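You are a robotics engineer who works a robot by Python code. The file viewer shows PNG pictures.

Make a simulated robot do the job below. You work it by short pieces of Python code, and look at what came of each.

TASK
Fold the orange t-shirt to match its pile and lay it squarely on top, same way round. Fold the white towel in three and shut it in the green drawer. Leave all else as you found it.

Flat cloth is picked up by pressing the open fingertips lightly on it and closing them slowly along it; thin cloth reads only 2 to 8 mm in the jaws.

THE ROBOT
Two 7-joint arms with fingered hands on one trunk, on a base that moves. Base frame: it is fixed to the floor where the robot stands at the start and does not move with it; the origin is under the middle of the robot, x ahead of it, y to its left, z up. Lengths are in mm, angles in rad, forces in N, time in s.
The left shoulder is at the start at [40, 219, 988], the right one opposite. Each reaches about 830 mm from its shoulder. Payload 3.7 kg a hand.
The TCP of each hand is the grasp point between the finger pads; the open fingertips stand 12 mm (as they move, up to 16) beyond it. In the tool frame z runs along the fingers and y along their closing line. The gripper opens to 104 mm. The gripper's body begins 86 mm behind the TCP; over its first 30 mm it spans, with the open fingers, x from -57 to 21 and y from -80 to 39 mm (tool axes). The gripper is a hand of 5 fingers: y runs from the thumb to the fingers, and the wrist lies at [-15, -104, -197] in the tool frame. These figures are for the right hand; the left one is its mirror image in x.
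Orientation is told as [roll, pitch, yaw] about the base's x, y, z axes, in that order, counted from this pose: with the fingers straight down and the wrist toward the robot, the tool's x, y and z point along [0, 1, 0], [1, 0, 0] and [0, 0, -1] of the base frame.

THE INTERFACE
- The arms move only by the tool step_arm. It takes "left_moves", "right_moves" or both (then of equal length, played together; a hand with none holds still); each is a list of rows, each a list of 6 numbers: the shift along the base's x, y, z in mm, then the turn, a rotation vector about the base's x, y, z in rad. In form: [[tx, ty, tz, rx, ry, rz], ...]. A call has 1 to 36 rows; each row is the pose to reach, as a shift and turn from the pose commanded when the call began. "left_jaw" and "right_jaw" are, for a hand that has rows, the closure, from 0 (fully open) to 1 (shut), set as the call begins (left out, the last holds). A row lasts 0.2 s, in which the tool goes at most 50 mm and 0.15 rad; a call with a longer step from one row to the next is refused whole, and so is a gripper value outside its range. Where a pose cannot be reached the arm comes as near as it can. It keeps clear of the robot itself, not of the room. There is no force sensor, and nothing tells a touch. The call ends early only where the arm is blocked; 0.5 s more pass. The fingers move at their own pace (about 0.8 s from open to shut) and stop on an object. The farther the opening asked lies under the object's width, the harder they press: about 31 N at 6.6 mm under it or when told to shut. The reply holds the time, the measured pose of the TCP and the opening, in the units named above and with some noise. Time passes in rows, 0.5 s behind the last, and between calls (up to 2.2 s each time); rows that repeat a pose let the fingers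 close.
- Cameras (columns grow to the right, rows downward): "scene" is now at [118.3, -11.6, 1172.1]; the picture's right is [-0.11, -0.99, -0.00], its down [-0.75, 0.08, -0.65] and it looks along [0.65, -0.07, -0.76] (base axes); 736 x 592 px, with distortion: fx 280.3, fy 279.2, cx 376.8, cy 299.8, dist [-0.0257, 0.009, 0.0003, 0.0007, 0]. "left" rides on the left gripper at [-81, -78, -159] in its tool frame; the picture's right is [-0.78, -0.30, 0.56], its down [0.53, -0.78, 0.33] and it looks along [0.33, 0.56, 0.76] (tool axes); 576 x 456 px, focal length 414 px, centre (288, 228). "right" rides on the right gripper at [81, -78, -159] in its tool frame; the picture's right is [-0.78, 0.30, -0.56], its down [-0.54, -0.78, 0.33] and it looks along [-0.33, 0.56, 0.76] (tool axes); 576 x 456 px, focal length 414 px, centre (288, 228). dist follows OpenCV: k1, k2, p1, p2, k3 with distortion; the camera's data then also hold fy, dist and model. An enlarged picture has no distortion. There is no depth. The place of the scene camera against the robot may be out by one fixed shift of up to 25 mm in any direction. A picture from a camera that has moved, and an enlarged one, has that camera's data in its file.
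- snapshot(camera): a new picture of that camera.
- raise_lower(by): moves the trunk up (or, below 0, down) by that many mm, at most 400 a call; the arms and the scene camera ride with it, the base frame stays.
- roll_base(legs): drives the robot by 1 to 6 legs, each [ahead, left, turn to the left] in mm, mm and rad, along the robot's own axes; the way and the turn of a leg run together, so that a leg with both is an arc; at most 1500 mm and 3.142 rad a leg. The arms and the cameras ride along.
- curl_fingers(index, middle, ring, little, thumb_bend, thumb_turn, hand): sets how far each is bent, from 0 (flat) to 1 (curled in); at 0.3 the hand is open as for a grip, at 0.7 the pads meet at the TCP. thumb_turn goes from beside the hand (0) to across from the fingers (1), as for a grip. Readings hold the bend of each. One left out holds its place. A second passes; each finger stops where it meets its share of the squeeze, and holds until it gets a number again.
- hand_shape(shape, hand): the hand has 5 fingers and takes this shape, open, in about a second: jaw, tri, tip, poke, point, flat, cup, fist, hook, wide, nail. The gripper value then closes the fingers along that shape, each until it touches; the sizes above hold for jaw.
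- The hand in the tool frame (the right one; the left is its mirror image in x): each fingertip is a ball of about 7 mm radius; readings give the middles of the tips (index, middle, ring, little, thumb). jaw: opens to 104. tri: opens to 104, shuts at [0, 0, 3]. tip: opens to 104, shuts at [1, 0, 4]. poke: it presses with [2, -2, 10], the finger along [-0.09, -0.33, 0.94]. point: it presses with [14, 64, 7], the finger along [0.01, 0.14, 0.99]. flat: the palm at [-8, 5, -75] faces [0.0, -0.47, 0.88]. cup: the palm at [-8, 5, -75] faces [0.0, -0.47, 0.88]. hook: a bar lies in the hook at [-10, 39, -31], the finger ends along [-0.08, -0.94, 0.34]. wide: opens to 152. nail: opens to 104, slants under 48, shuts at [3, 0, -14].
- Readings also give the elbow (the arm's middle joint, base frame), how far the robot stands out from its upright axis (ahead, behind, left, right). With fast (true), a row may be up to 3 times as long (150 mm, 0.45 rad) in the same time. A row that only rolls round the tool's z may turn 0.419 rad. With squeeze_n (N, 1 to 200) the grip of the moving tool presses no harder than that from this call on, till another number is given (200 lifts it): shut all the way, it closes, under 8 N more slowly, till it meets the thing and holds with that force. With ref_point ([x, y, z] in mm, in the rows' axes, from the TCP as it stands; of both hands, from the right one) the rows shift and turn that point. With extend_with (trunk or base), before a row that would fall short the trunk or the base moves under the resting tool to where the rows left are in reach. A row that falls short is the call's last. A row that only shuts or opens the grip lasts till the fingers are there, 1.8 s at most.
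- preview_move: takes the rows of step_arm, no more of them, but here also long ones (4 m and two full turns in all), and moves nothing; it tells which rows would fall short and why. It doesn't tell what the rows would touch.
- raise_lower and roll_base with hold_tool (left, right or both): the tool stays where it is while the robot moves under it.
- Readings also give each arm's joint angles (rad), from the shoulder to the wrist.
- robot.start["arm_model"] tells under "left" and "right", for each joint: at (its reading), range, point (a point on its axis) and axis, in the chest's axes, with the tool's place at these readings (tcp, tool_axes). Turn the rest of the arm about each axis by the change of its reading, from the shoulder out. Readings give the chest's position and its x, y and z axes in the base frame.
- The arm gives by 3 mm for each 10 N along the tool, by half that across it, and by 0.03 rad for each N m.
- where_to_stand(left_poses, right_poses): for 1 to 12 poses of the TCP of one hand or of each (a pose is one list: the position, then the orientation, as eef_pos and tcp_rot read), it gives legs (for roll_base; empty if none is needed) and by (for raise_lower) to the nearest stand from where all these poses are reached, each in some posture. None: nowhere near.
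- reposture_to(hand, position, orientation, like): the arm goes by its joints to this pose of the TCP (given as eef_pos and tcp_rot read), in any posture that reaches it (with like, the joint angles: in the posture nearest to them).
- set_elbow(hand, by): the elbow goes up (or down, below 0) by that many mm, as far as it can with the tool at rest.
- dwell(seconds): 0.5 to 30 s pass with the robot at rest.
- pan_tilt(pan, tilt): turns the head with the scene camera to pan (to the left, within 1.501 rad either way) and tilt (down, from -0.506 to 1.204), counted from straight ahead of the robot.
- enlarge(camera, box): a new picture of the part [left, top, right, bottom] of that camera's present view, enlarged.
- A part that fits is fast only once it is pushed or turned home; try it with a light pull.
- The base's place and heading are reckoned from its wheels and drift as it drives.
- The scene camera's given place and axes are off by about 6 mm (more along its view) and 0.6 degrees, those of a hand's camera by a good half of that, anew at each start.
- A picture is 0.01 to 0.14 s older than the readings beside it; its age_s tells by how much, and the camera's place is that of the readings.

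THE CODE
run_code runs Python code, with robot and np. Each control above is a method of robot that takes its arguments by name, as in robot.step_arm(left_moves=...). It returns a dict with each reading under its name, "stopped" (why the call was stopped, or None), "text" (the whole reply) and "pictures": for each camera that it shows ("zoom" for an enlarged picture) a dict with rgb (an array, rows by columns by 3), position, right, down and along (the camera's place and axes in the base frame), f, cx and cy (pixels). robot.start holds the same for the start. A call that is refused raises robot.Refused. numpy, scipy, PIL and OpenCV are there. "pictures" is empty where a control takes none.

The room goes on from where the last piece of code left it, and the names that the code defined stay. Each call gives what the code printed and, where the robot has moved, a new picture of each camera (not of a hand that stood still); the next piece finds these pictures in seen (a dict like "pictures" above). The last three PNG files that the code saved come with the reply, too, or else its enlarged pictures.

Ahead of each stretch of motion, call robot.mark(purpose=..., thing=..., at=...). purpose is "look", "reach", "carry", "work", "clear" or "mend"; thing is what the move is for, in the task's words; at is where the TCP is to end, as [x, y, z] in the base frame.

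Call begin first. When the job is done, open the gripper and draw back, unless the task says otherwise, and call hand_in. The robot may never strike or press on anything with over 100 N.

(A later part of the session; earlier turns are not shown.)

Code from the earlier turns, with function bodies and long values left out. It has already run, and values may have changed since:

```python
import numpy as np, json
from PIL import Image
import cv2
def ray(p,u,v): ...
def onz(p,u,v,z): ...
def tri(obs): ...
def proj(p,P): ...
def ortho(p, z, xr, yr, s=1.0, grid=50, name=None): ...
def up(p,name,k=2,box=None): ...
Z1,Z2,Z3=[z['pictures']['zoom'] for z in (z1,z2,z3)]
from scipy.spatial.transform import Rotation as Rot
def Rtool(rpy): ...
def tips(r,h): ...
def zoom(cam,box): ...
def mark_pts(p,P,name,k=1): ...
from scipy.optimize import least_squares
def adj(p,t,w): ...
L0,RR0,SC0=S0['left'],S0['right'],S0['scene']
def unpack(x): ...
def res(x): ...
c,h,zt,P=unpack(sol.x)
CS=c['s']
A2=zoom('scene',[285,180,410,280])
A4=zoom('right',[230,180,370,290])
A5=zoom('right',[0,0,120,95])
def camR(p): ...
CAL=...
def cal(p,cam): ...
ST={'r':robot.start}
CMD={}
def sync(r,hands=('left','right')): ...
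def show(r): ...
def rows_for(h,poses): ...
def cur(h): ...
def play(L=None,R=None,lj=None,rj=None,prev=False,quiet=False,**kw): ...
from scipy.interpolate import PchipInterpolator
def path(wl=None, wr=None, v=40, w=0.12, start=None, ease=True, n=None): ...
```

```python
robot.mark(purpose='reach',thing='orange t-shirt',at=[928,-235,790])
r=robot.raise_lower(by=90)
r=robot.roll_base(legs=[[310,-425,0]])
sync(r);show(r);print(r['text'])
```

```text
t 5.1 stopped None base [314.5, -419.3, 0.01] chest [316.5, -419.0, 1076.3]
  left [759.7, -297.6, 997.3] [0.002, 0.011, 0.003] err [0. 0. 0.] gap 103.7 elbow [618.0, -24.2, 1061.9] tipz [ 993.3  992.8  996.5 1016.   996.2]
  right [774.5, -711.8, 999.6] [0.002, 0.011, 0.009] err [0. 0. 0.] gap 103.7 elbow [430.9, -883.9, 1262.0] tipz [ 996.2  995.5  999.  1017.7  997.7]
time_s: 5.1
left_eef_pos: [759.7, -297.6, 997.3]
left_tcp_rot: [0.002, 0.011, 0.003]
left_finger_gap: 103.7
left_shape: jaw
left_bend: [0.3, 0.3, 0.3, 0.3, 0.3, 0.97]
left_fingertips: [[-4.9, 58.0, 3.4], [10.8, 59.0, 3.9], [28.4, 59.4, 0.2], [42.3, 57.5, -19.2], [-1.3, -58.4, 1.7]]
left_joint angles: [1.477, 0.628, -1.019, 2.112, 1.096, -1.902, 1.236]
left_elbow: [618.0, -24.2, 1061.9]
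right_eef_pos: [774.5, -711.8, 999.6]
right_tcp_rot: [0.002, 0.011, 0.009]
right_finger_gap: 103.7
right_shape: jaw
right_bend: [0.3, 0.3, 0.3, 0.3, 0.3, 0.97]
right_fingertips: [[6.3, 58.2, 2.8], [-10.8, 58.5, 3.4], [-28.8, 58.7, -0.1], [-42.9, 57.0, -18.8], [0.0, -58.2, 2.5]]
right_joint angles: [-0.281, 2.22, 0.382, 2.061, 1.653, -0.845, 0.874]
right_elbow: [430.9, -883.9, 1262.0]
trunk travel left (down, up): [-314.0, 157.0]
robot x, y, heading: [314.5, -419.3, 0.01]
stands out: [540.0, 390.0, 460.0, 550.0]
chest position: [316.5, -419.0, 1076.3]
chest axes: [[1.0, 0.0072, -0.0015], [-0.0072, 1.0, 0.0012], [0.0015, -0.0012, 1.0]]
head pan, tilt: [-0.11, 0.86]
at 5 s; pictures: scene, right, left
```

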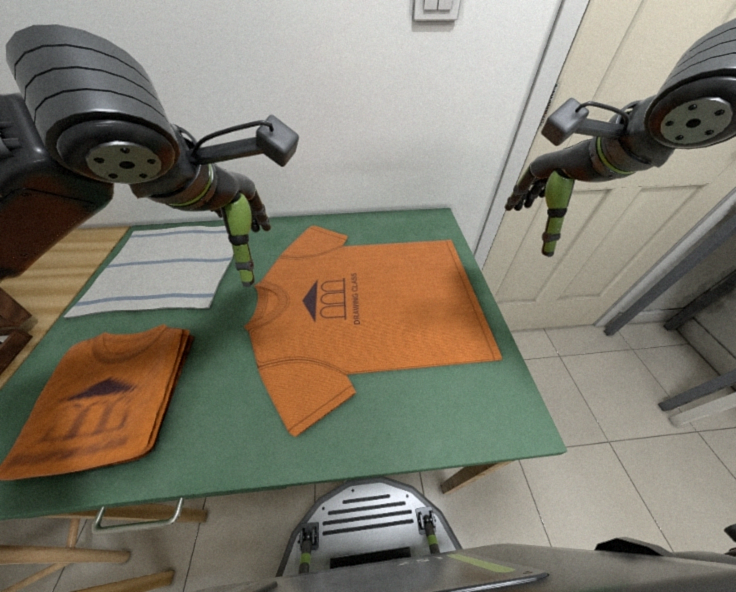

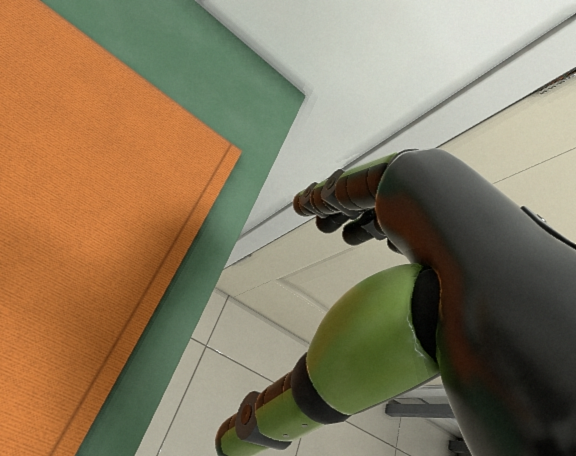

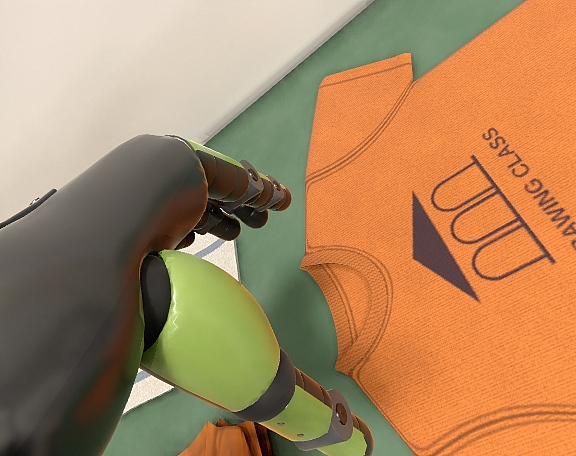

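```python
S1=dict(seen)
B1=zoom('scene',[230,200,520,440]);B2=zoom('scene',[0,300,230,490]);B3=zoom('scene',[50,200,260,340])
ZT=776
ortho(cal(B1,'scene'),ZT+3,(480,1180),(-780,-150),s=1.4,name='o.png')
ortho(cal(S1['left'],'left'),ZT+3,(680,1180),(-600,-100),s=1.4,name='a.png')
ortho(cal(S1['right'],'right'),ZT+3,(680,1180),(-800,-400),s=1.4,name='b.png');
```

```text
at 5 s; pictures: o.png, a.png, b.png
```

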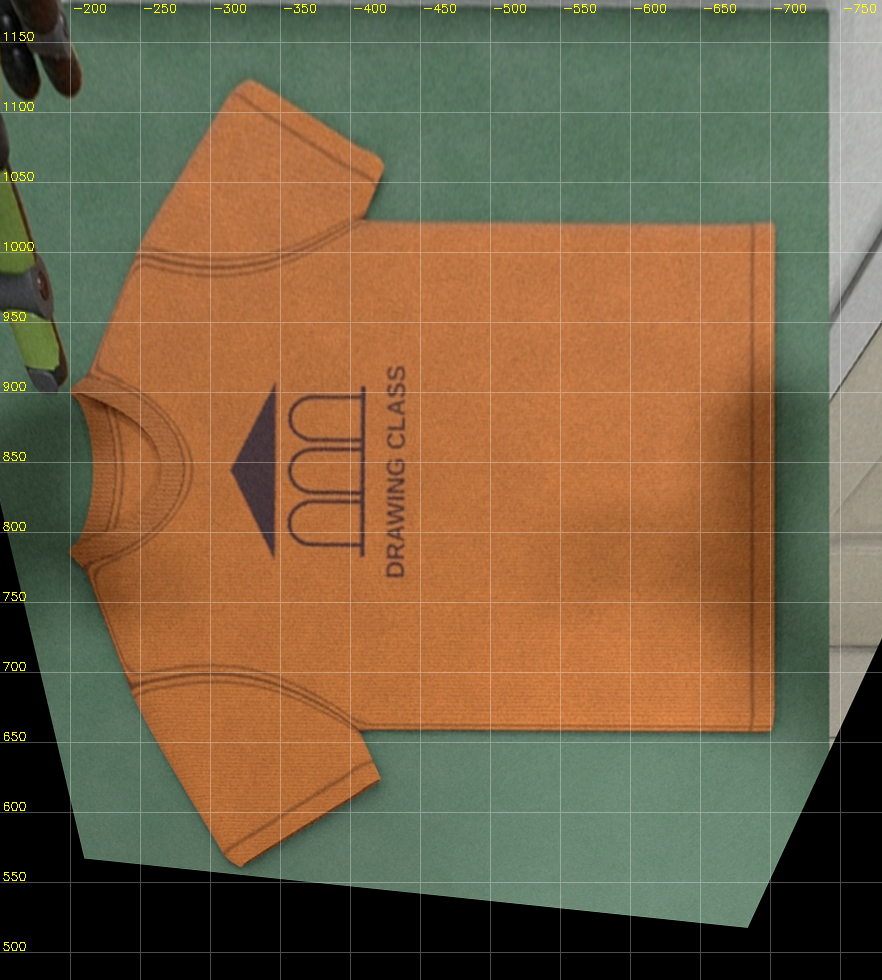

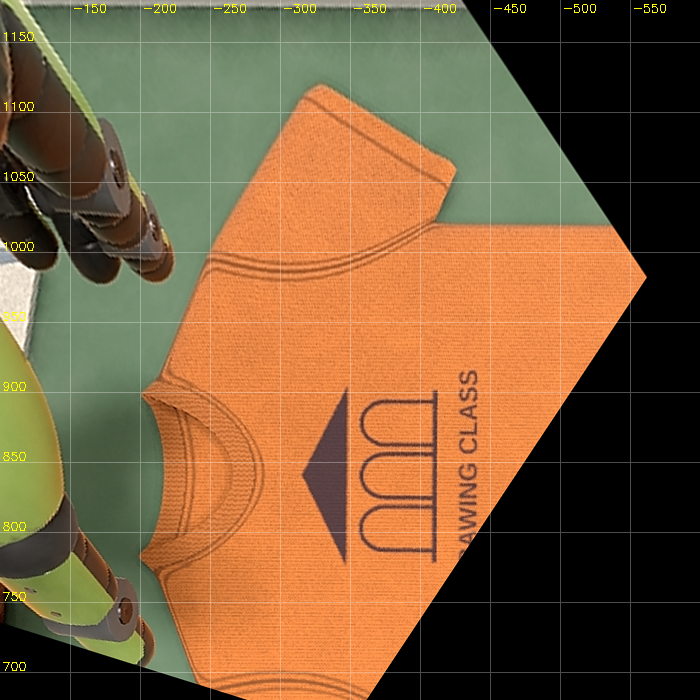

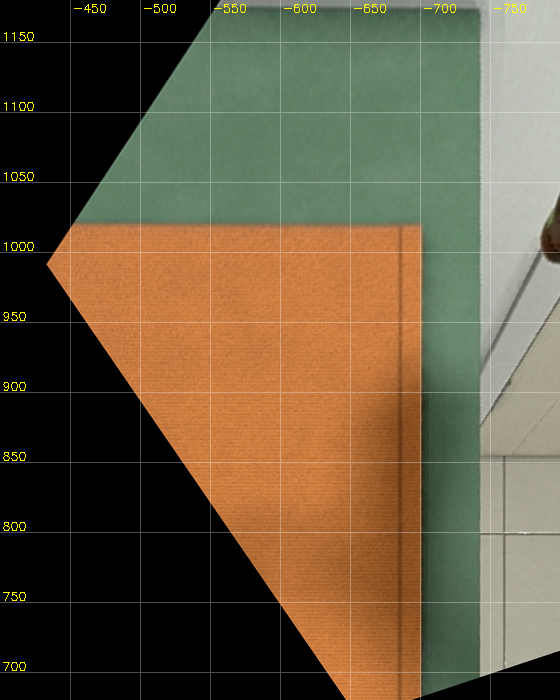

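```python
for n,p in (('a',B1),('b',B2),('c',B3)): Image.fromarray(p['rgb']).save(n+'.png')
```

```text
at 5 s; pictures: a.png, b.png, c.png
```

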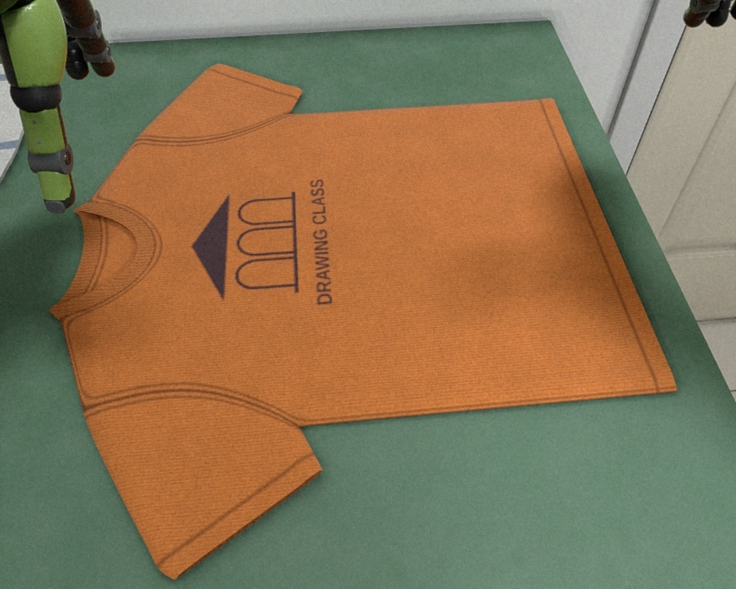

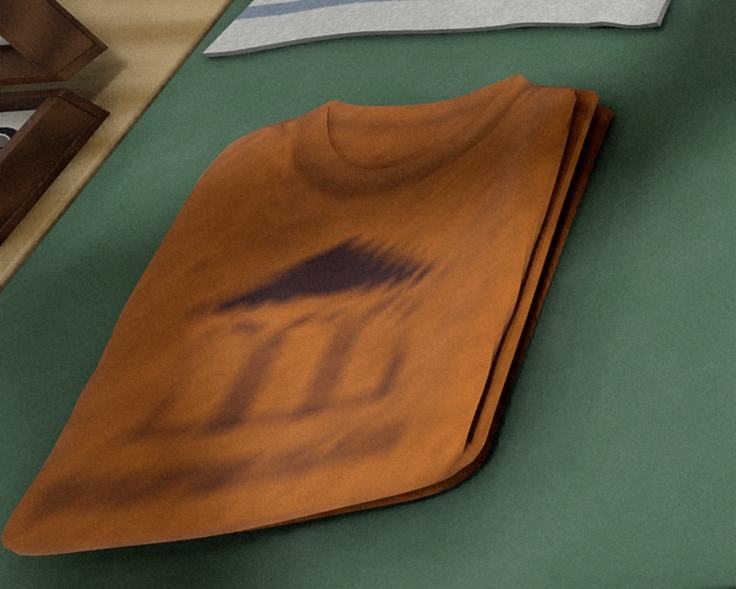

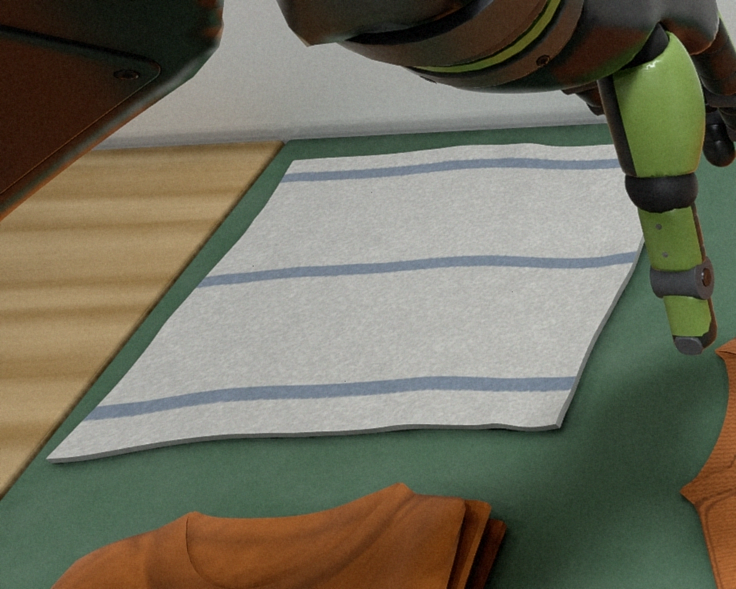

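```python
a2=adj(cal(A2,'scene'),np.array([5,-3,0]),np.zeros(3));b2=cal(B2,'scene')
for n,pa,pb in [('collarL',(192,87),(333,100)),('collarR',(438,65),(517,74)),('apex',(352,197),(357,238)),('nearL',(121,447),(3,540)),('farR',(549,68),(574,90)),('roofL',(215,256),(217,308)),('neck',(312,146),(385,167))]:
    print(n,tri([(a2,*pa),(b2,*pb)]))
print('logo',tri([(adj(cal(Z2,'scene'),np.array([5,-3,0]),np.zeros(3)),169,249),(cal(B1,'scene'),191,245)]))
ortho(b2,808,(490,850),(-180,180),s=2.2,name='o.png')
ortho(cal(B3,'scene'),781,(800,1200),(-180,260),s=1.8,name='a.png')
GL=[937,-243];GR=[1008,-682]
L,R=path([[900,-255,900],GL+[840],GL+[795]],[[940,-690,900],GR+[840],GR+[795]])
play(L,R,prev=True)
st=[np.array(GL+[795,0,0,0]),np.array(GR+[795,0,0,0])]
L2,R2=path([[930,-243,1000,0,-0.35,0],[930,-243,1195,0,-0.7,0],[780,-243,1000,0,-0.4,0],[620,-243,820,0,0,0]],
           [[960,-682,1030,0,-0.35,0],[930,-682,1265,0,-0.7,0],[750,-682,1070,0,-0.4,0],[620,-682,890,0,0,0]],start=st,v=50,w=0.15)
print(len(L),len(L2))
play(np.vstack([L[-1:],L2]),np.vstack([R[-1:],R2]),prev=True);
```

```text
collarL (array([776.6,  51.5, 807.5]), [np.float64(2.0), np.float64(2.0)])
collarR (array([786.9, -53.1, 805.5]), [np.float64(1.9), np.float64(1.9)])
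apex (array([676.8, -13.1, 813.5]), [np.float64(0.8), np.float64(0.8)])
nearL (array([542.3,  68.2, 814.9]), [np.float64(2.4), np.float64(2.4)])
farR (array([765.2, -99. , 813. ]), [np.float64(1.6), np.float64(1.6)])
roofL (array([643. ,  38.4, 814.6]), [np.float64(1.0), np.float64(1.0)])
neck (array([727.3,   1.5, 804.9]), [np.float64(0.2), np.float64(0.2)])
logo (array([ 844. , -315.1,  779.4]), [np.float64(1.2), np.float64(1.2)])
right hand would fall short: row 7, 8, 9, 10 (row 7: joint 1, 2 at its end (1 is at the shoulder); short by 5.0 mm and 0.0 rad; another posture of the arm reaches the last pose; with extend_with the robot looks for a place from which the rows are in reach)
left fingertips at the last pose, as now bent (base frame): [[994.0, -248.0, 793.0], [995.0, -231.0, 792.0], [996.0, -214.0, 796.0], [993.0, -199.0, 815.0], [877.0, -242.0, 794.0]]
right fingertips at the last pose, as now bent (base frame): [[1065.0, -675.0, 793.0], [1066.0, -692.0, 793.0], [1066.0, -709.0, 797.0], [1064.0, -724.0, 816.0], [948.0, -681.0, 794.0]]
10 21
left hand would fall short: row 18, 19, 20, 21, 22 (row 18: joint 4 at its end (1 is at the shoulder); short by 7.0 mm and 0.0 rad; the last pose is in reach with the trunk moved by 100.0 mm; with extend_with the robot looks for a place from which the rows are in reach)
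right hand would fall short: row 1, 2, 18, 19, 20, 21, 22 (row 1: joint 1, 2 at its end (1 is at the shoulder); short by 64.0 mm and 0.0 rad; the last pose is in reach with the trunk moved by -150.0 mm; with extend_with the robot looks for a place from which the rows are in reach)
left fingertips at the last pose, as now bent (base frame): [[677.0, -248.0, 818.0], [678.0, -231.0, 817.0], [679.0, -214.0, 821.0], [676.0, -199.0, 840.0], [560.0, -242.0, 819.0]]
right fingertips at the last pose, as now bent (base frame): [[677.0, -675.0, 888.0], [678.0, -692.0, 888.0], [678.0, -709.0, 892.0], [676.0, -724.0, 911.0], [560.0, -681.0, 889.0]]
at 5 s; pictures: scene, o.png, a.png
```

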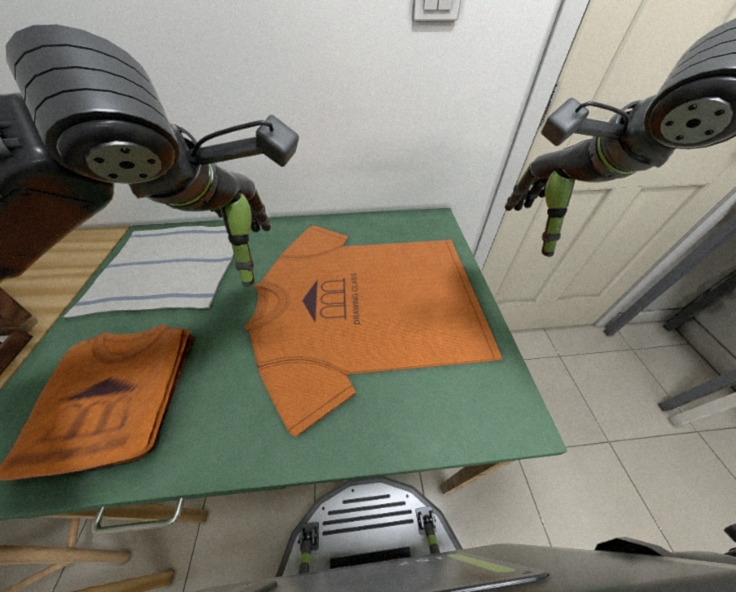

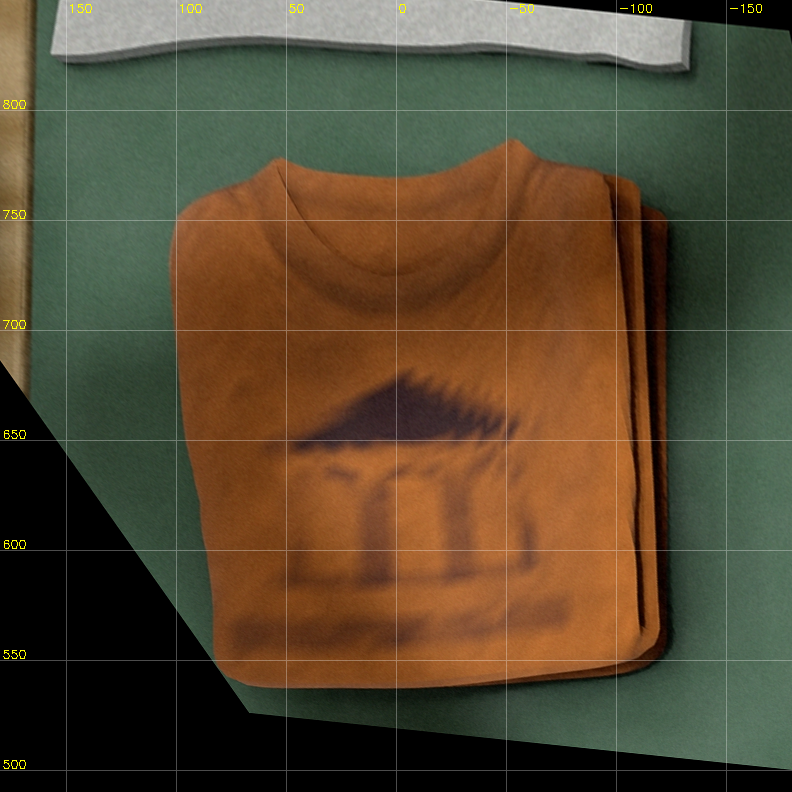

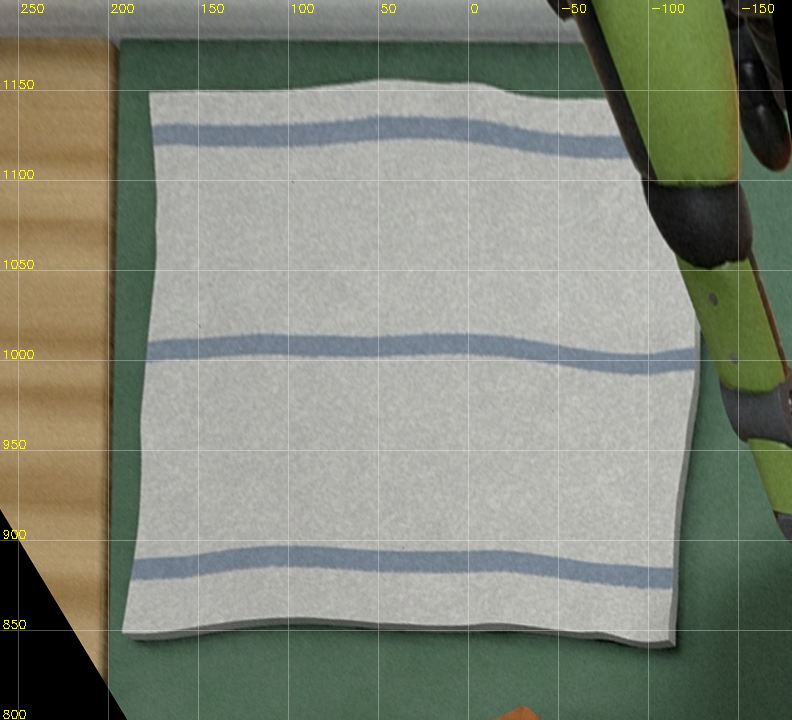

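```python
AM=robot.start['arm_model']
def fk(h,q,full=False):
    m=AM[h];R=np.eye(3);t=np.zeros(3);pts=[];ax=[]
    for i in range(7):
        a=np.array(m['axis'][i]);a=a/np.linalg.norm(a);p=np.array(m['point'][i])
        pts.append(R@p+t);ax.append(R@a)
        Ri=Rot.from_rotvec(a*(q[i]-m['at'][i])).as_matrix()
        t=R@(p-Ri@p)+t;R=R@Ri
    T=R@np.array(m['tcp'])+t;A=R@np.array(m['tool_axes']).T
    return (T,A,np.array(pts),np.array(ax)) if full else (T,A)
def chest(r=None):
    r=r or ST['r'];return np.array(r['chest position'],float),np.array(r['chest axes'],float).T
def ik(h,pose,q0,ch=None,stay=0.02,center=0.0,iters=80):
    cp,cR=ch or chest();Pt=cR.T@(np.array(pose[:3])-cp);At=cR.T@Rtool(pose[3:6])
    rg=np.array(AM[h]['range']);q=np.clip(np.array(q0,float),rg[:,0]+0.03,rg[:,1]-0.03)
    for it in range(iters):
        T,A,pts,ax=fk(h,q,True)
        e=np.concatenate([(Pt-T)/300,Rot.from_matrix(At@A.T).as_rotvec()])
        J=np.vstack([np.cross(ax,T-pts).T/300,ax.T])
        free=np.ones(7,bool)
        for k in range(3):
            Jf=J*free;Ji=Jf.T@np.linalg.inv(Jf@Jf.T+1e-4*np.eye(6));dq=Ji@e
            if center:
                u=(q-rg.mean(1))/(np.diff(rg)[:,0]/2);dq+=(np.diag(free*1.)-Ji@Jf)@(-center*u**5)
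            bad=((q+dq<rg[:,0]+0.03)&(dq<0)|(q+dq>rg[:,1]-0.03)&(dq>0))&free
            if not bad.any():break
            free&=~bad
        dq*=min(1,0.3/max(1e-9,np.abs(dq).max()));q=np.clip(q+dq,rg[:,0]+0.03,rg[:,1]-0.03)
        if np.linalg.norm(e)<1e-4 and (not center or it>25):break
    T,A,pts,ax=fk(h,q,True)
    return q,np.linalg.norm(Pt-T)+300*np.linalg.norm(Rot.from_matrix(At@A.T).as_rotvec()),cp+cR@pts[3]
for q4 in (0.035,0.3,0.6,2.0,2.5):
    q=np.array(AM['left']['at']);q[3]=q4;T,A,pts,ax=fk('left',q,True);print(q4,np.linalg.norm(pts[5]-pts[1]))
rng=np.random.default_rng(0)
def postures(h,pose,ch=None,n=30):
    rg=np.array(AM[h]['range']);out=[]
    for i in range(n):
        q,e,el=ik(h,pose,rng.uniform(rg[:,0],rg[:,1]),ch,center=0.3)
        if e<2 and all(np.abs(q-o[0]).max()>0.35 for o in out):out.append((q,el,np.min(np.minimum(q-rg[:,0],rg[:,1]-q))))
    for q,el,m in sorted(out,key=lambda o:-o[2]):print('  ',q.round(2),el.round(),round(m,2))
    return out
for h,p in (('right',GR+[790,0,0,0]),('left',GL+[790,0,0,0]),('right',[660,-682,880,0,0,0]),('left',[660,-243,810,0,0,0])):
    print(h,p);postures(h,p)
```

```text
0.035 610.6161567864457
0.3 609.1575481791884
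0.6 594.6486518678045
2.0 363.8869167208958
2.5 231.53611419612866
right [1008, -682, 790, 0, 0, 0]
   [ 1.38  0.58 -1.51  0.98  1.14 -0.87  0.54] [ 629. -793. 1026.] 0.95
   [ 1.19  0.54 -1.07  0.98  0.89 -1.02  0.42] [ 623. -782.  981.] 0.94
   [ 0.95  0.26 -0.27  0.98  0.34 -1.24  0.08] [ 620. -713.  914.] 0.66
   [ 1.47  0.58 -1.71  0.98 -1.87  0.79 -2.56] [ 633. -793. 1047.] 0.44
left [937, -243, 790, 0, 0, 0]
   [ 1.38  0.61 -1.56  1.43  0.9  -1.04  0.99] [ 619.  -31. 1025.] 0.97
   [ 1.55  0.6  -1.83  1.43 -2.14  0.92 -2.05] [ 626.  -35. 1065.] 0.72
   [ 0.77  0.24 -0.43  1.43  0.28 -1.45  0.37] [ 583. -130.  868.] 0.56
right [660, -682, 880, 0, 0, 0]
left [660, -243, 810, 0, 0, 0]
at 5 s; pictures: none, as the robot has not moved
```

```python
def follow(h,poses,q0,ch=None,verbose=True):
    rg=np.array(AM[h]['range']);q=np.array(q0);out=[]
    for p in poses:
        q,e,el=ik(h,p,q,ch,center=0.05,iters=30);m=np.minimum(q-rg[:,0],rg[:,1]-q);out.append(q)
        if verbose:print(h,np.round(p,2),'err',round(e,1),'q',q.round(2),'el',el.round(),'lim',m.argmin()+1,m.min().round(2))
    return out
cp,cR=chest()
for dz in (80,120):
    ch=(cp+[0,0,dz],cR);print('dz',dz)
    follow('right',[GR+[790,0,0,0],[930,-682,1265,0,-0.7,0],[750,-682,1070,0,-0.4,0],[670,-682,890,0,0,0],[750,-682,795,0,0,0]],[1.38,0.58,-1.51,0.98,1.14,-0.87,0.54],ch)
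    follow('left',[GL+[790,0,0,0],[930,-243,1195,0,-0.7,0],[780,-243,1000,0,-0.4,0],[670,-243,800,0,0,0],[1020,-320,790,0,0,0]],[1.38,0.61,-1.56,1.43,0.9,-1.04,0.99],ch)
q0=np.array(ST['r']['right_joint angles']);ch=(cp+[0,0,90],cR)
q1,e,el=ik('right',[970,-685,900,0,0,0],[1.38,0.75,-1.6,1.3,1.14,-0.87,0.54],ch);print(q1,e,el)
for s in np.linspace(0,1,9):
    T,A=fk('right',q0+(q1-q0)*s);print((ch[0]+cR@T).round())
```

```text
dz 80
right [1008 -682  790    0    0    0] err 0.0 q [ 1.23  0.5  -1.47  0.82  1.09 -0.73  0.5 ] el [ 630. -771. 1063.] lim 4 0.79
right [ 930.  -682.  1265.     0.    -0.7    0. ] err 0.0 q [ 1.84  0.97 -1.28  1.77  0.83 -1.11  0.89] el [ 545. -887. 1213.] lim 4 0.74
right [ 750.  -682.  1070.     0.    -0.4    0. ] err 211.3 q [ 1.96  1.13 -1.63  1.77  1.4  -1.15  0.65] el [ 502. -914. 1214.] lim 4 0.74
right [ 670 -682  890    0    0    0] err 222.7 q [ 1.42  1.16 -1.61  1.77  1.35 -1.03  0.63] el [ 503. -919. 1133.] lim 4 0.74
right [ 750 -682  795    0    0    0] err 0.0 q [ 1.11  1.17 -1.64  2.11  0.49 -0.98  1.32] el [ 485. -921. 1093.] lim 4 0.41
left [ 937 -243  790    0    0    0] err 0.0 q [ 1.22  0.56 -1.54  1.31  0.76 -0.92  1.01] el [ 615.  -45. 1060.] lim 2 0.96
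left [ 930.  -243.  1195.     0.    -0.7    0. ] err 0.0 q [ 1.72  0.8  -1.35  1.89  0.56 -1.22  1.18] el [ 584.   17. 1196.] lim 4 0.62
left [ 780.  -243.  1000.     0.    -0.4    0. ] err 163.7 q [ 1.85  0.75 -1.85  1.89  0.9  -1.14  1.35] el [ 590.    4. 1220.] lim 4 0.62
left [ 670 -243  800    0    0    0] err 0.0 q [ 1.27  0.95 -1.96  2.37  0.3  -1.33  1.72] el [ 541.   49. 1091.] lim 4 0.14
left [1020 -320  790    0    0    0] err 0.0 q [ 1.31  0.09 -1.68  0.58  1.09 -0.75  0.74] el [ 660. -188. 1072.] lim 2 0.49
dz 120
right [1008 -682  790    0    0    0] err 0.0 q [ 1.17  0.43 -1.47  0.68  1.12 -0.64  0.43] el [ 631. -751. 1083.] lim 4 0.65
right [ 930.  -682.  1265.     0.    -0.7    0. ] err 221.6 q [ 2.16  0.48 -1.93  0.68  1.86 -0.88  0.13] el [ 602. -767. 1353.] lim 3 0.63
right [ 750.  -682.  1070.     0.    -0.4    0. ] err 424.2 q [ 2.17  0.57 -2.23  0.68  2.3  -1.29 -0.11] el [ 593. -794. 1342.] lim 3 0.33
right [ 670 -682  890    0    0    0] err 526.1 q [ 2.17  0.57 -2.23  0.68  2.23 -1.62 -0.03] el [ 593. -794. 1342.] lim 3 0.33
right [ 750 -682  795    0    0    0] err 555.7 q [ 2.17  0.7  -2.23  0.68  2.24 -1.53 -0.16] el [ 574. -829. 1329.] lim 3 0.33
left [ 937 -243  790    0    0    0] err 0.0 q [ 1.15  0.52 -1.56  1.22  0.72 -0.84  1.03] el [ 613.  -57. 1081.] lim 2 0.92
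left [ 930.  -243.  1195.     0.    -0.7    0. ] err 0.0 q [ 1.63  0.82 -1.37  1.94  0.46 -1.2   1.24] el [ 582.   21. 1214.] lim 4 0.58
left [ 780.  -243.  1000.     0.    -0.4    0. ] err 0.0 q [ 1.33  0.99 -1.54  2.39  0.31 -1.41  1.5 ] el [ 537.   57. 1152.] lim 4 0.12
left [ 670 -243  800    0    0    0] err 0.0 q [ 0.91  0.95 -1.68  2.28  0.18 -1.31  1.58] el [ 508.   50. 1073.] lim 4 0.23
left [1020 -320  790    0    0    0] err 0.0 q [ 1.19 -0.03 -1.45  0.31  0.98 -0.67  0.56] el [ 649. -227. 1083.] lim 4 0.28
[ 1.433  0.73  -1.567  1.257  1.101 -0.921  0.694] 1.6320705123766267e-05 [ 605.815 -832.042 1132.365]
[ 774. -711. 1091.]
[ 784. -808. 1096.]
[ 784. -877. 1066.]
[ 791. -906. 1013.]
[ 812. -894.  954.]
[ 846. -850.  905.]
[ 886. -789.  878.]
[ 927. -730.  876.]
[ 970. -685.  900.]
at 5 s; pictures: none, as the robot has not moved
```

```python
def ik(h,pose,q0,ch=None,center=0.0,iters=80):
    cp,cR=ch or chest();Pt=cR.T@(np.array(pose[:3])-cp);At=cR.T@Rtool(pose[3:6])
    rg=np.array(AM[h]['range']);q0=np.clip(np.array(q0,float),rg[:,0]+0.031,rg[:,1]-0.031)
    def f(q):
        T,A=fk(h,q);u=(q-rg.mean(1))/(np.diff(rg)[:,0]/2)
        return np.concatenate([(Pt-T),300*Rot.from_matrix(At@A.T).as_rotvec(),0.5*(q-q0),center*20*u**4])
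    q=least_squares(f,q0,bounds=(rg[:,0]+0.03,rg[:,1]-0.03),max_nfev=iters).x
    T,A,pts,ax=fk(h,q,True)
    return q,np.linalg.norm(Pt-T)+300*np.linalg.norm(Rot.from_matrix(At@A.T).as_rotvec()),cp+cR@pts[3]
robot.mark(purpose='reach',thing='orange t-shirt',at=GR+[790])
r=robot.raise_lower(by=105);sync(r)
q1,e,el=ik('right',[985,-684,890,0,0,0],[1.25,0.6,-1.5,1.1,1.1,-0.8,0.55]);print(q1,e,el)
r=robot.reposture_to(hand='right',position=[985,-684,890],orientation=[0,0,0],like=[float(v) for v in q1]);sync(r);show(r);print(r['right_joint angles'])
L,R=path([[900,-255,920],GL+[825]],[[1000,-683,865],GR+[825]],v=45)
r=play(L,R,lj=0.3,rj=0.3);print(r['left_joint angles'],r['right_joint angles'],r['left_fingertips'],r['right_fingertips'])
```

```text
[ 1.345  0.669 -1.48   1.142  1.065 -0.895  0.629] 0.0004944943001130355 [ 614.022 -815.847 1125.145]
t 11.4 stopped None base [314.5, -419.4, 0.01] chest [318.2, -418.3, 1182.1]
  left [759.6, -296.7, 1102.5] [0.0, 0.011, 0.003] err [0. 0. 0.] gap 103.7 elbow [618.1, -23.0, 1167.9] tipz [1098.5 1098.  1101.6 1121.1 1101.4]
  right [984.9, -684.0, 889.4] [0.0, 0.0, 0.003] err [0. 0. 0.] gap 103.7 elbow [611.0, -818.0, 1122.9] tipz [886.6 886.  889.5 908.2 886.9]
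[1.33, 0.675, -1.452, 1.157, 1.045, -0.908, 0.628]
t 14.3 stopped None base [314.5, -419.4, 0.01] chest [318.8, -418.1, 1183.1]
  left [935.7, -243.3, 826.1] [-0.002, 0.002, 0.002] err [-1.3 -0.3  1.1] gap 70.6 elbow [600.1, -46.0, 1052.9] tipz [821.7 821.4 826.2 839.7 824.3]
  right [1007.9, -681.6, 825.5] [0.0, 0.0, -0.005] err [-0.1  0.4  0.5] gap 70.2 elbow [626.0, -777.0, 1092.1] tipz [820.8 821.6 825.2 838.6 822.8]
[1.065, 0.555, -1.26, 1.351, 0.663, -1.047, 0.887] [1.234, 0.527, -1.438, 0.876, 1.056, -0.764, 0.525] [[-6.5, 42.7, 4.3], [11.2, 43.0, 4.6], [26.8, 44.2, -0.2], [43.3, 46.3, -13.8], [-0.5, -44.2, 1.9]] [[5.8, 43.3, 4.7], [-11.4, 43.3, 3.9], [-27.1, 43.7, 0.3], [-43.7, 46.3, -13.1], [-0.1, -43.7, 2.7]]
at 14 s; pictures: scene, right, left
```

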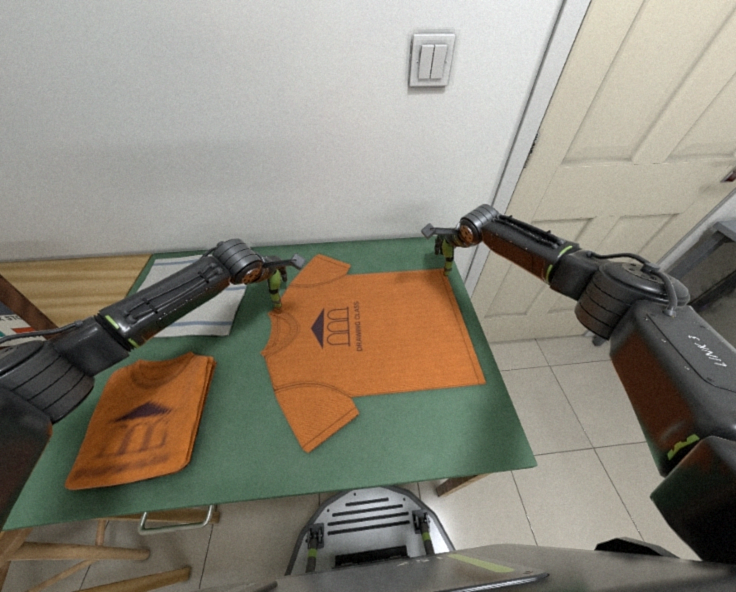

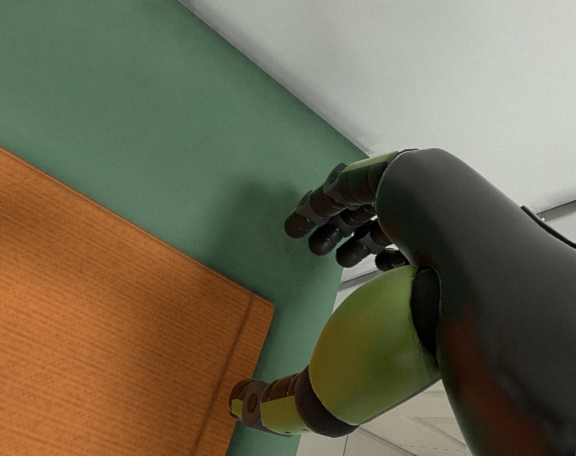

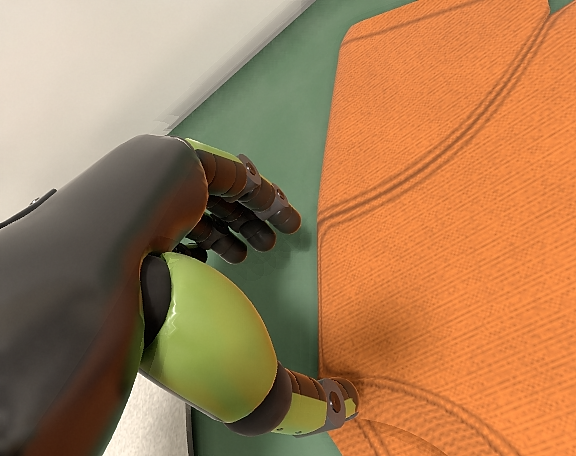

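```python
S2=dict(seen)
def otips(p,z,xr,yr,s,name,P):
    im=ortho(p,z,xr,yr,s=s)
    for q in P: cv2.circle(im,(int((yr[1]-q[1])*s),int((xr[1]-q[0])*s)),int(7*s),(0,0,255),1)
    Image.fromarray(im).save(name)
otips(cal(S2['left'],'left'),779,(850,1150),(-450,-150),2.4,'a.png',tips(ST['r'],'left'))
otips(cal(S2['right'],'right'),779,(880,1180),(-800,-550),2.4,'b.png',tips(ST['r'],'right'))
for C in (lambda p,k:p,cal):
    print(tri([(C(S2['right'],'right'),274,305),(C(S1['right'],'right'),241,151)]),tri([(C(S2['right'],'right'),254,294),(C(S1['right'],'right'),232,144.5)]))
    print(tri([(C(S2['left'],'left'),318,222),(C(S1['left'],'left'),306,181)]),tri([(C(S2['left'],'left'),551,13),(C(S1['left'],'left'),414,81)]),tri([(C(S2['left'],'left'),341,44),(C(S1['left'],'left'),319,87)]))
```

```text
(array([1030.3, -701.2,  773. ]), [np.float64(1.0), np.float64(1.0)]) (array([1031.4, -687.8,  770.7]), [np.float64(0.3), np.float64(0.3)])
(array([1006.3, -252.5,  766.4]), [np.float64(1.4), np.float64(1.4)]) (array([1026.7, -421.4,  775.4]), [np.float64(1.9), np.float64(1.9)]) (array([1109.1, -326.6,  783.3]), [np.float64(1.8), np.float64(1.8)])
(array([1028.4, -703.2,  769.2]), [np.float64(1.2), np.float64(1.2)]) (array([1029.7, -689.7,  766.6]), [np.float64(0.5), np.float64(0.5)])
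(array([1007.3, -243.6,  764.5]), [np.float64(0.3), np.float64(0.3)]) (array([1023.4, -411.2,  778.8]), [np.float64(1.8), np.float64(1.8)]) (array([1099. , -318.3,  791.1]), [np.float64(1.0), np.float64(1.0)])
at 14 s; pictures: a.png, b.png
```

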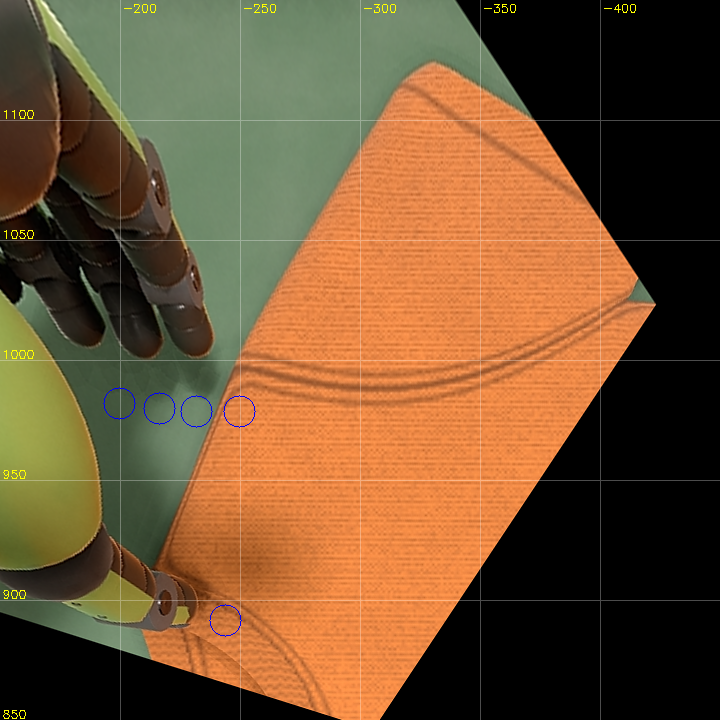

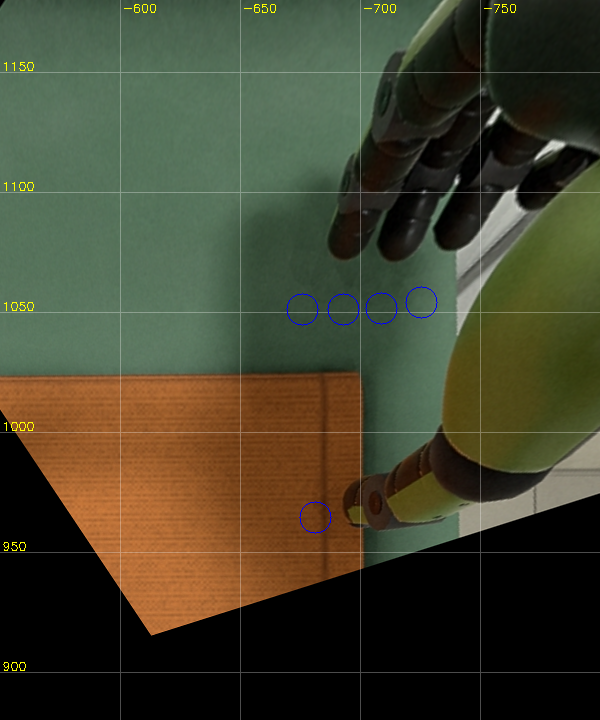

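```python
robot.mark(purpose='reach',thing='orange t-shirt',at=[938,-254,787])
PL=[938,-254,787,0,-0.025,-0.12];PR=[1016,-677,787,0,-0.025,0]
def dz(p,d): q=list(p);q[2]+=d;return q
L,R=path([dz(PL,12),PL],[dz(PR,12),PR],v=15)
r=play(L,R)
def det(r):
    for h in('left','right'):print(h,r[h+'_bend'],r[h+'_fingertips'])
det(r)
```

```text
t 15.5 stopped None base [314.5, -419.4, 0.01] chest [317.2, -417.7, 1181.6]
  left [936.7, -253.5, 790.6] [0.004, -0.023, -0.117] err [-1.3  0.5  3.6] gap 70.2 elbow [598.1, -53.1, 1041.8] tipz [787.3 787.  791.9 805.6 787.7]
  right [1016.4, -676.3, 791.9] [0.0, -0.019, -0.003] err [0.4 0.7 4.9] gap 70.2 elbow [632.0, -752.0, 1073.1] tipz [788.  788.8 792.4 805.9 788.4]
left [0.42, 0.42, 0.42, 0.42, 0.44, 0.99] [[-6.5, 42.7, 4.3], [11.2, 43.0, 4.6], [26.8, 44.2, -0.2], [43.3, 46.3, -13.8], [-0.5, -44.2, 1.9]]
right [0.42, 0.42, 0.42, 0.42, 0.44, 0.99] [[5.8, 43.3, 4.7], [-11.4, 43.3, 3.9], [-27.1, 43.7, 0.3], [-43.7, 46.3, -13.1], [-0.1, -43.7, 2.7]]
at 15 s; pictures: scene, right, left
```

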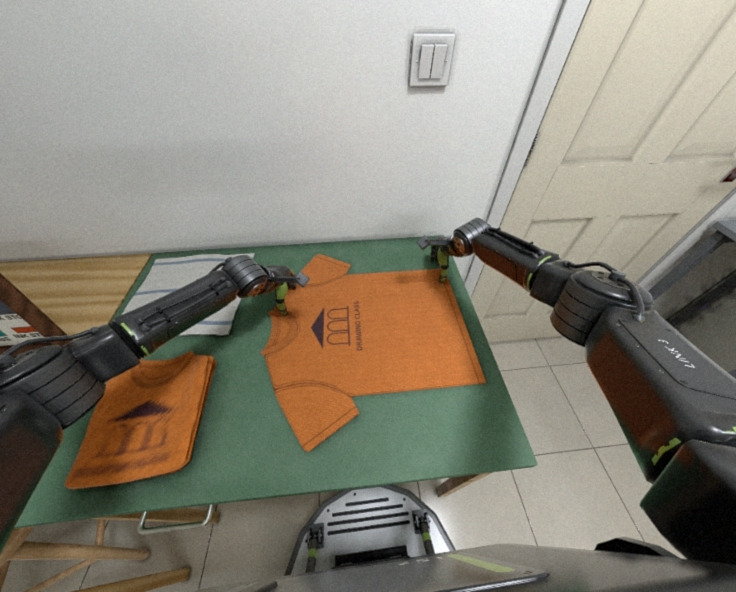

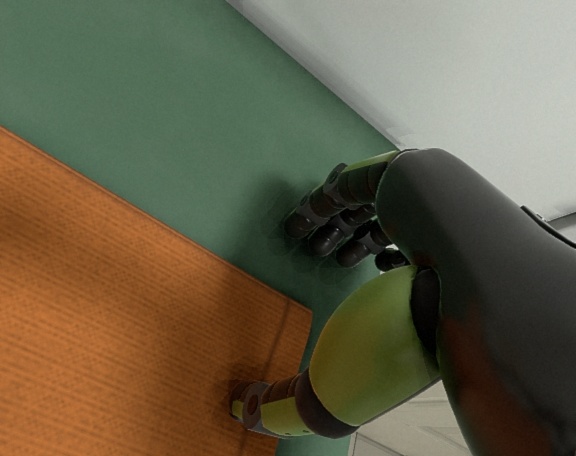

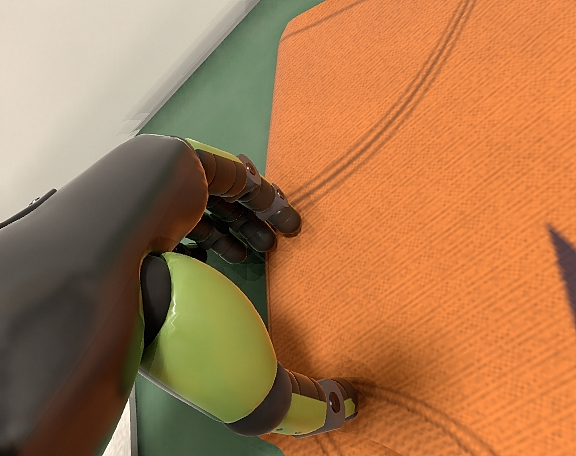

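```python
def pinch(PL=None,PR=None,steps=(0.5,0.7,0.85,1.0),lift=(0,0,0,0)):
    for j,d in zip(steps,lift):
        r=play([dz(PL,d)] if PL is not None else None,[dz(PR,d)] if PR is not None else None,lj=j if PL is not None else None,rj=j if PR is not None else None,quiet=True)
        print(j,[(h,r[h+'_finger_gap'],(np.array(r[h+'_eef_pos'])-CMD[h][0]).round(1).tolist()) for h in('left','right')])
    return r
PL[2]=788.5;PR[2]=789.5
r=pinch(PL,PR);show(r);det(r)
```

```text
0.5 [('left', 57.3, [-1.6, 0.2, 2.1]), ('right', 59.0, [-0.7, 0.7, 2.4])]
0.7 [('left', 13.9, [-1.0, 0.4, 2.1]), ('right', 16.2, [0.4, 0.1, 1.0])]
0.85 [('left', 16.2, [-1.1, 0.4, 2.1]), ('right', 17.8, [0.8, 0.1, 2.8])]
1.0 [('left', 8.0, [-1.5, -0.2, 1.9]), ('right', 7.7, [0.3, 0.4, 1.2])]
t 20.0 stopped None base [314.5, -419.4, 0.01] chest [318.1, -418.1, 1181.7]
  left [936.5, -254.2, 790.4] [0.004, -0.023, -0.117] err [-1.5 -0.2  1.9] gap 8.0 elbow [598.0, -52.0, 1041.9] tipz [788.2 789.1 789.3 802.6 791.5]
  right [1016.3, -676.6, 790.7] [0.0, -0.026, -0.003] err [0.3 0.4 1.2] gap 7.7 elbow [630.1, -754.7, 1072.9] tipz [788.2 789.1 790.6 802.8 791.8]
left [0.69, 0.7, 0.7, 0.7, 0.68, 1.0] [[-1.7, 9.3, 2.4], [11.2, 9.3, 1.6], [27.4, 6.2, 1.4], [42.8, 8.4, -11.8], [2.3, -2.7, -1.2]]
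right [0.68, 0.7, 0.7, 0.7, 0.7, 1.0] [[2.8, 10.6, 2.8], [-10.7, 7.8, 1.8], [-28.0, 7.1, 0.3], [-43.2, 9.1, -11.9], [0.3, -1.2, -1.1]]
at 20 s; pictures: scene, right, left
```

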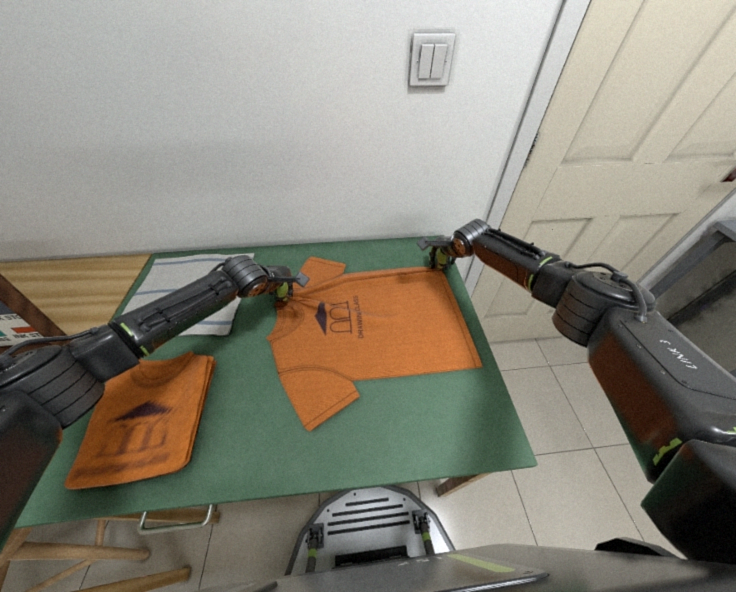

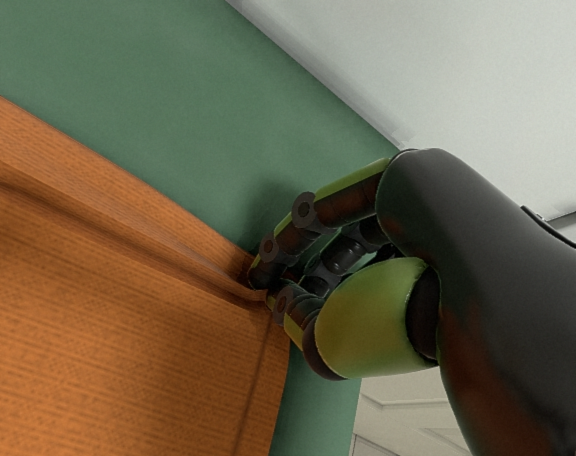

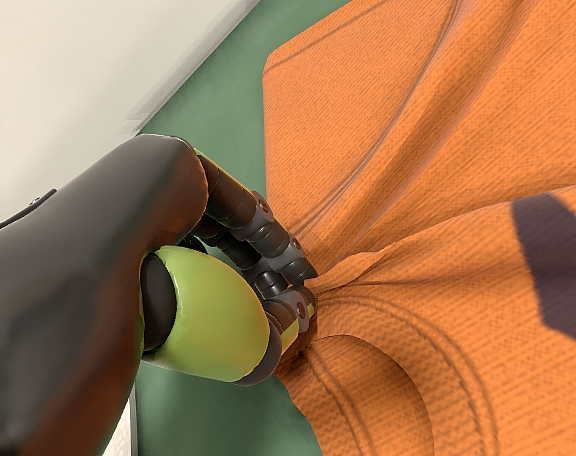

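```python
robot.mark(purpose='work',thing='orange t-shirt',at=[1040,-254,1135])
L,R=path([[938,-255,830,0,-0.05,-0.1],[955,-256,910,0,-0.2,-0.05]],[[1008,-676,840,0,-0.05,0],[995,-674,950,0,-0.2,0]],v=30)
r=play(L,R);det(r)
```

```text
t 22.7 stopped None base [314.5, -419.4, 0.01] chest [318.7, -418.4, 1181.0]
  left [954.2, -255.8, 911.1] [0.004, -0.197, -0.05] err [-0.8  0.2  1.1] gap 1.8 elbow [601.1, -29.0, 1077.0] tipz [909.4 910.1 912.4 923.4 912. ]
  right [994.7, -674.1, 950.9] [0.0, -0.197, 0.0] err [-0.3 -0.1  0.9] gap 3.0 elbow [598.1, -838.1, 1136.0] tipz [950.4 949.2 950.9 963.3 954. ]
left [0.67, 0.7, 0.71, 0.71, 0.7, 1.0] [[-6.5, 10.6, 3.8], [10.7, 7.1, 2.5], [27.9, 2.1, -0.8], [42.6, 3.3, -11.7], [-0.1, 0.3, -0.9]]
right [0.7, 0.69, 0.71, 0.71, 0.74, 1.0] [[6.6, 9.1, 2.3], [-11.1, 9.5, 3.6], [-27.1, 4.0, 0.8], [-42.4, 6.3, -11.4], [-0.3, 4.3, -2.3]]
at 23 s; pictures: scene, right, left
```

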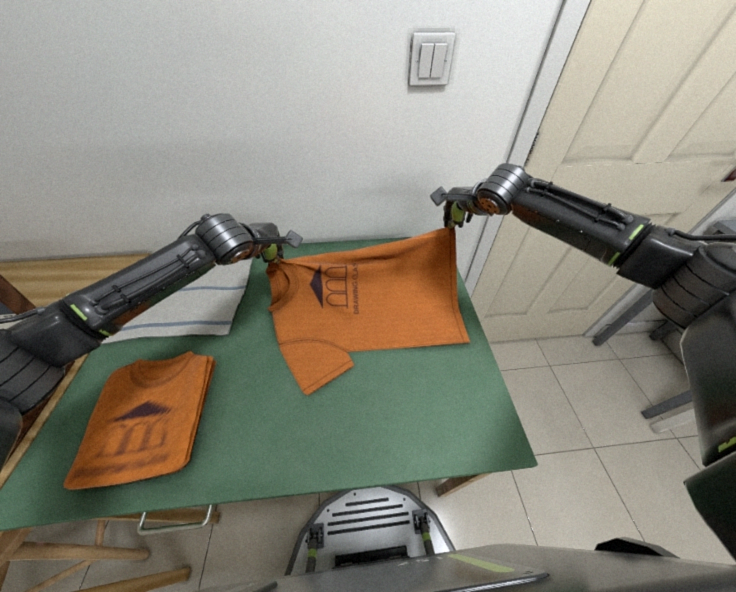

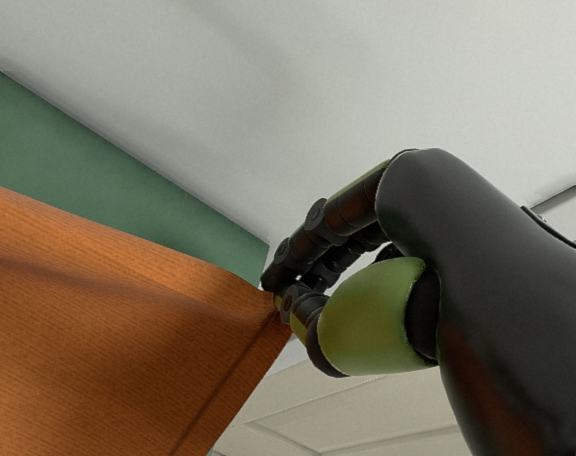

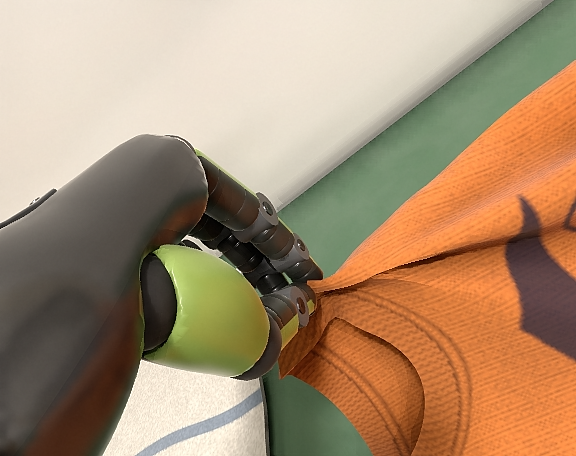

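```python
robot.mark(purpose='work',thing='orange t-shirt',at=[1045,-256,1150])
L,R=path([[1000,-256,1050,0,-0.35,0],[1045,-256,1150,0,-0.5,0]],[[1015,-674,1115,0,-0.35,0],[1045,-674,1225,0,-0.5,0]],v=35)
play(L,R,prev=True)
r=play(L,R);det(r)
C1=zoom('scene',[220,120,520,360])
```

```text
every row is in reach
left fingertips at the last pose, as now bent (base frame): [[1055.0, -262.0, 1153.0], [1051.0, -245.0, 1152.0], [1046.0, -228.0, 1152.0], [1042.0, -213.0, 1164.0], [1043.0, -256.0, 1152.0]]
right fingertips at the last pose, as now bent (base frame): [[1054.0, -667.0, 1227.0], [1055.0, -685.0, 1226.0], [1049.0, -701.0, 1227.0], [1044.0, -716.0, 1239.0], [1048.0, -674.0, 1229.0]]
t 25.8 stopped None base [314.5, -419.4, 0.01] chest [319.1, -418.4, 1180.8]
  left [1043.9, -256.5, 1151.2] [0.0, -0.501, 0.002] err [-1.1 -0.5  1.2] gap 1.8 elbow [641.8, -66.2, 1171.2] tipz [1153.  1152.4 1152.9 1163.  1152.1]
  right [1045.5, -674.2, 1226.3] [0.005, -0.503, -0.002] err [ 0.5 -0.2  1.3] gap 2.7 elbow [615.0, -814.0, 1233.9] tipz [1226.7 1227.7 1227.4 1239.1 1230.5]
left [0.67, 0.7, 0.71, 0.71, 0.7, 1.0] [[-6.5, 10.6, 3.8], [10.7, 7.1, 2.5], [27.9, 2.1, -0.8], [42.6, 3.3, -11.7], [-0.1, 0.3, -0.9]]
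right [0.69, 0.68, 0.71, 0.71, 0.75, 1.0] [[6.1, 9.0, 4.5], [-11.5, 10.2, 3.9], [-27.1, 4.0, 0.8], [-42.4, 6.3, -11.4], [-0.7, 5.2, -1.9]]
at 26 s; pictures: scene, right, left, 038_zoom.png
```

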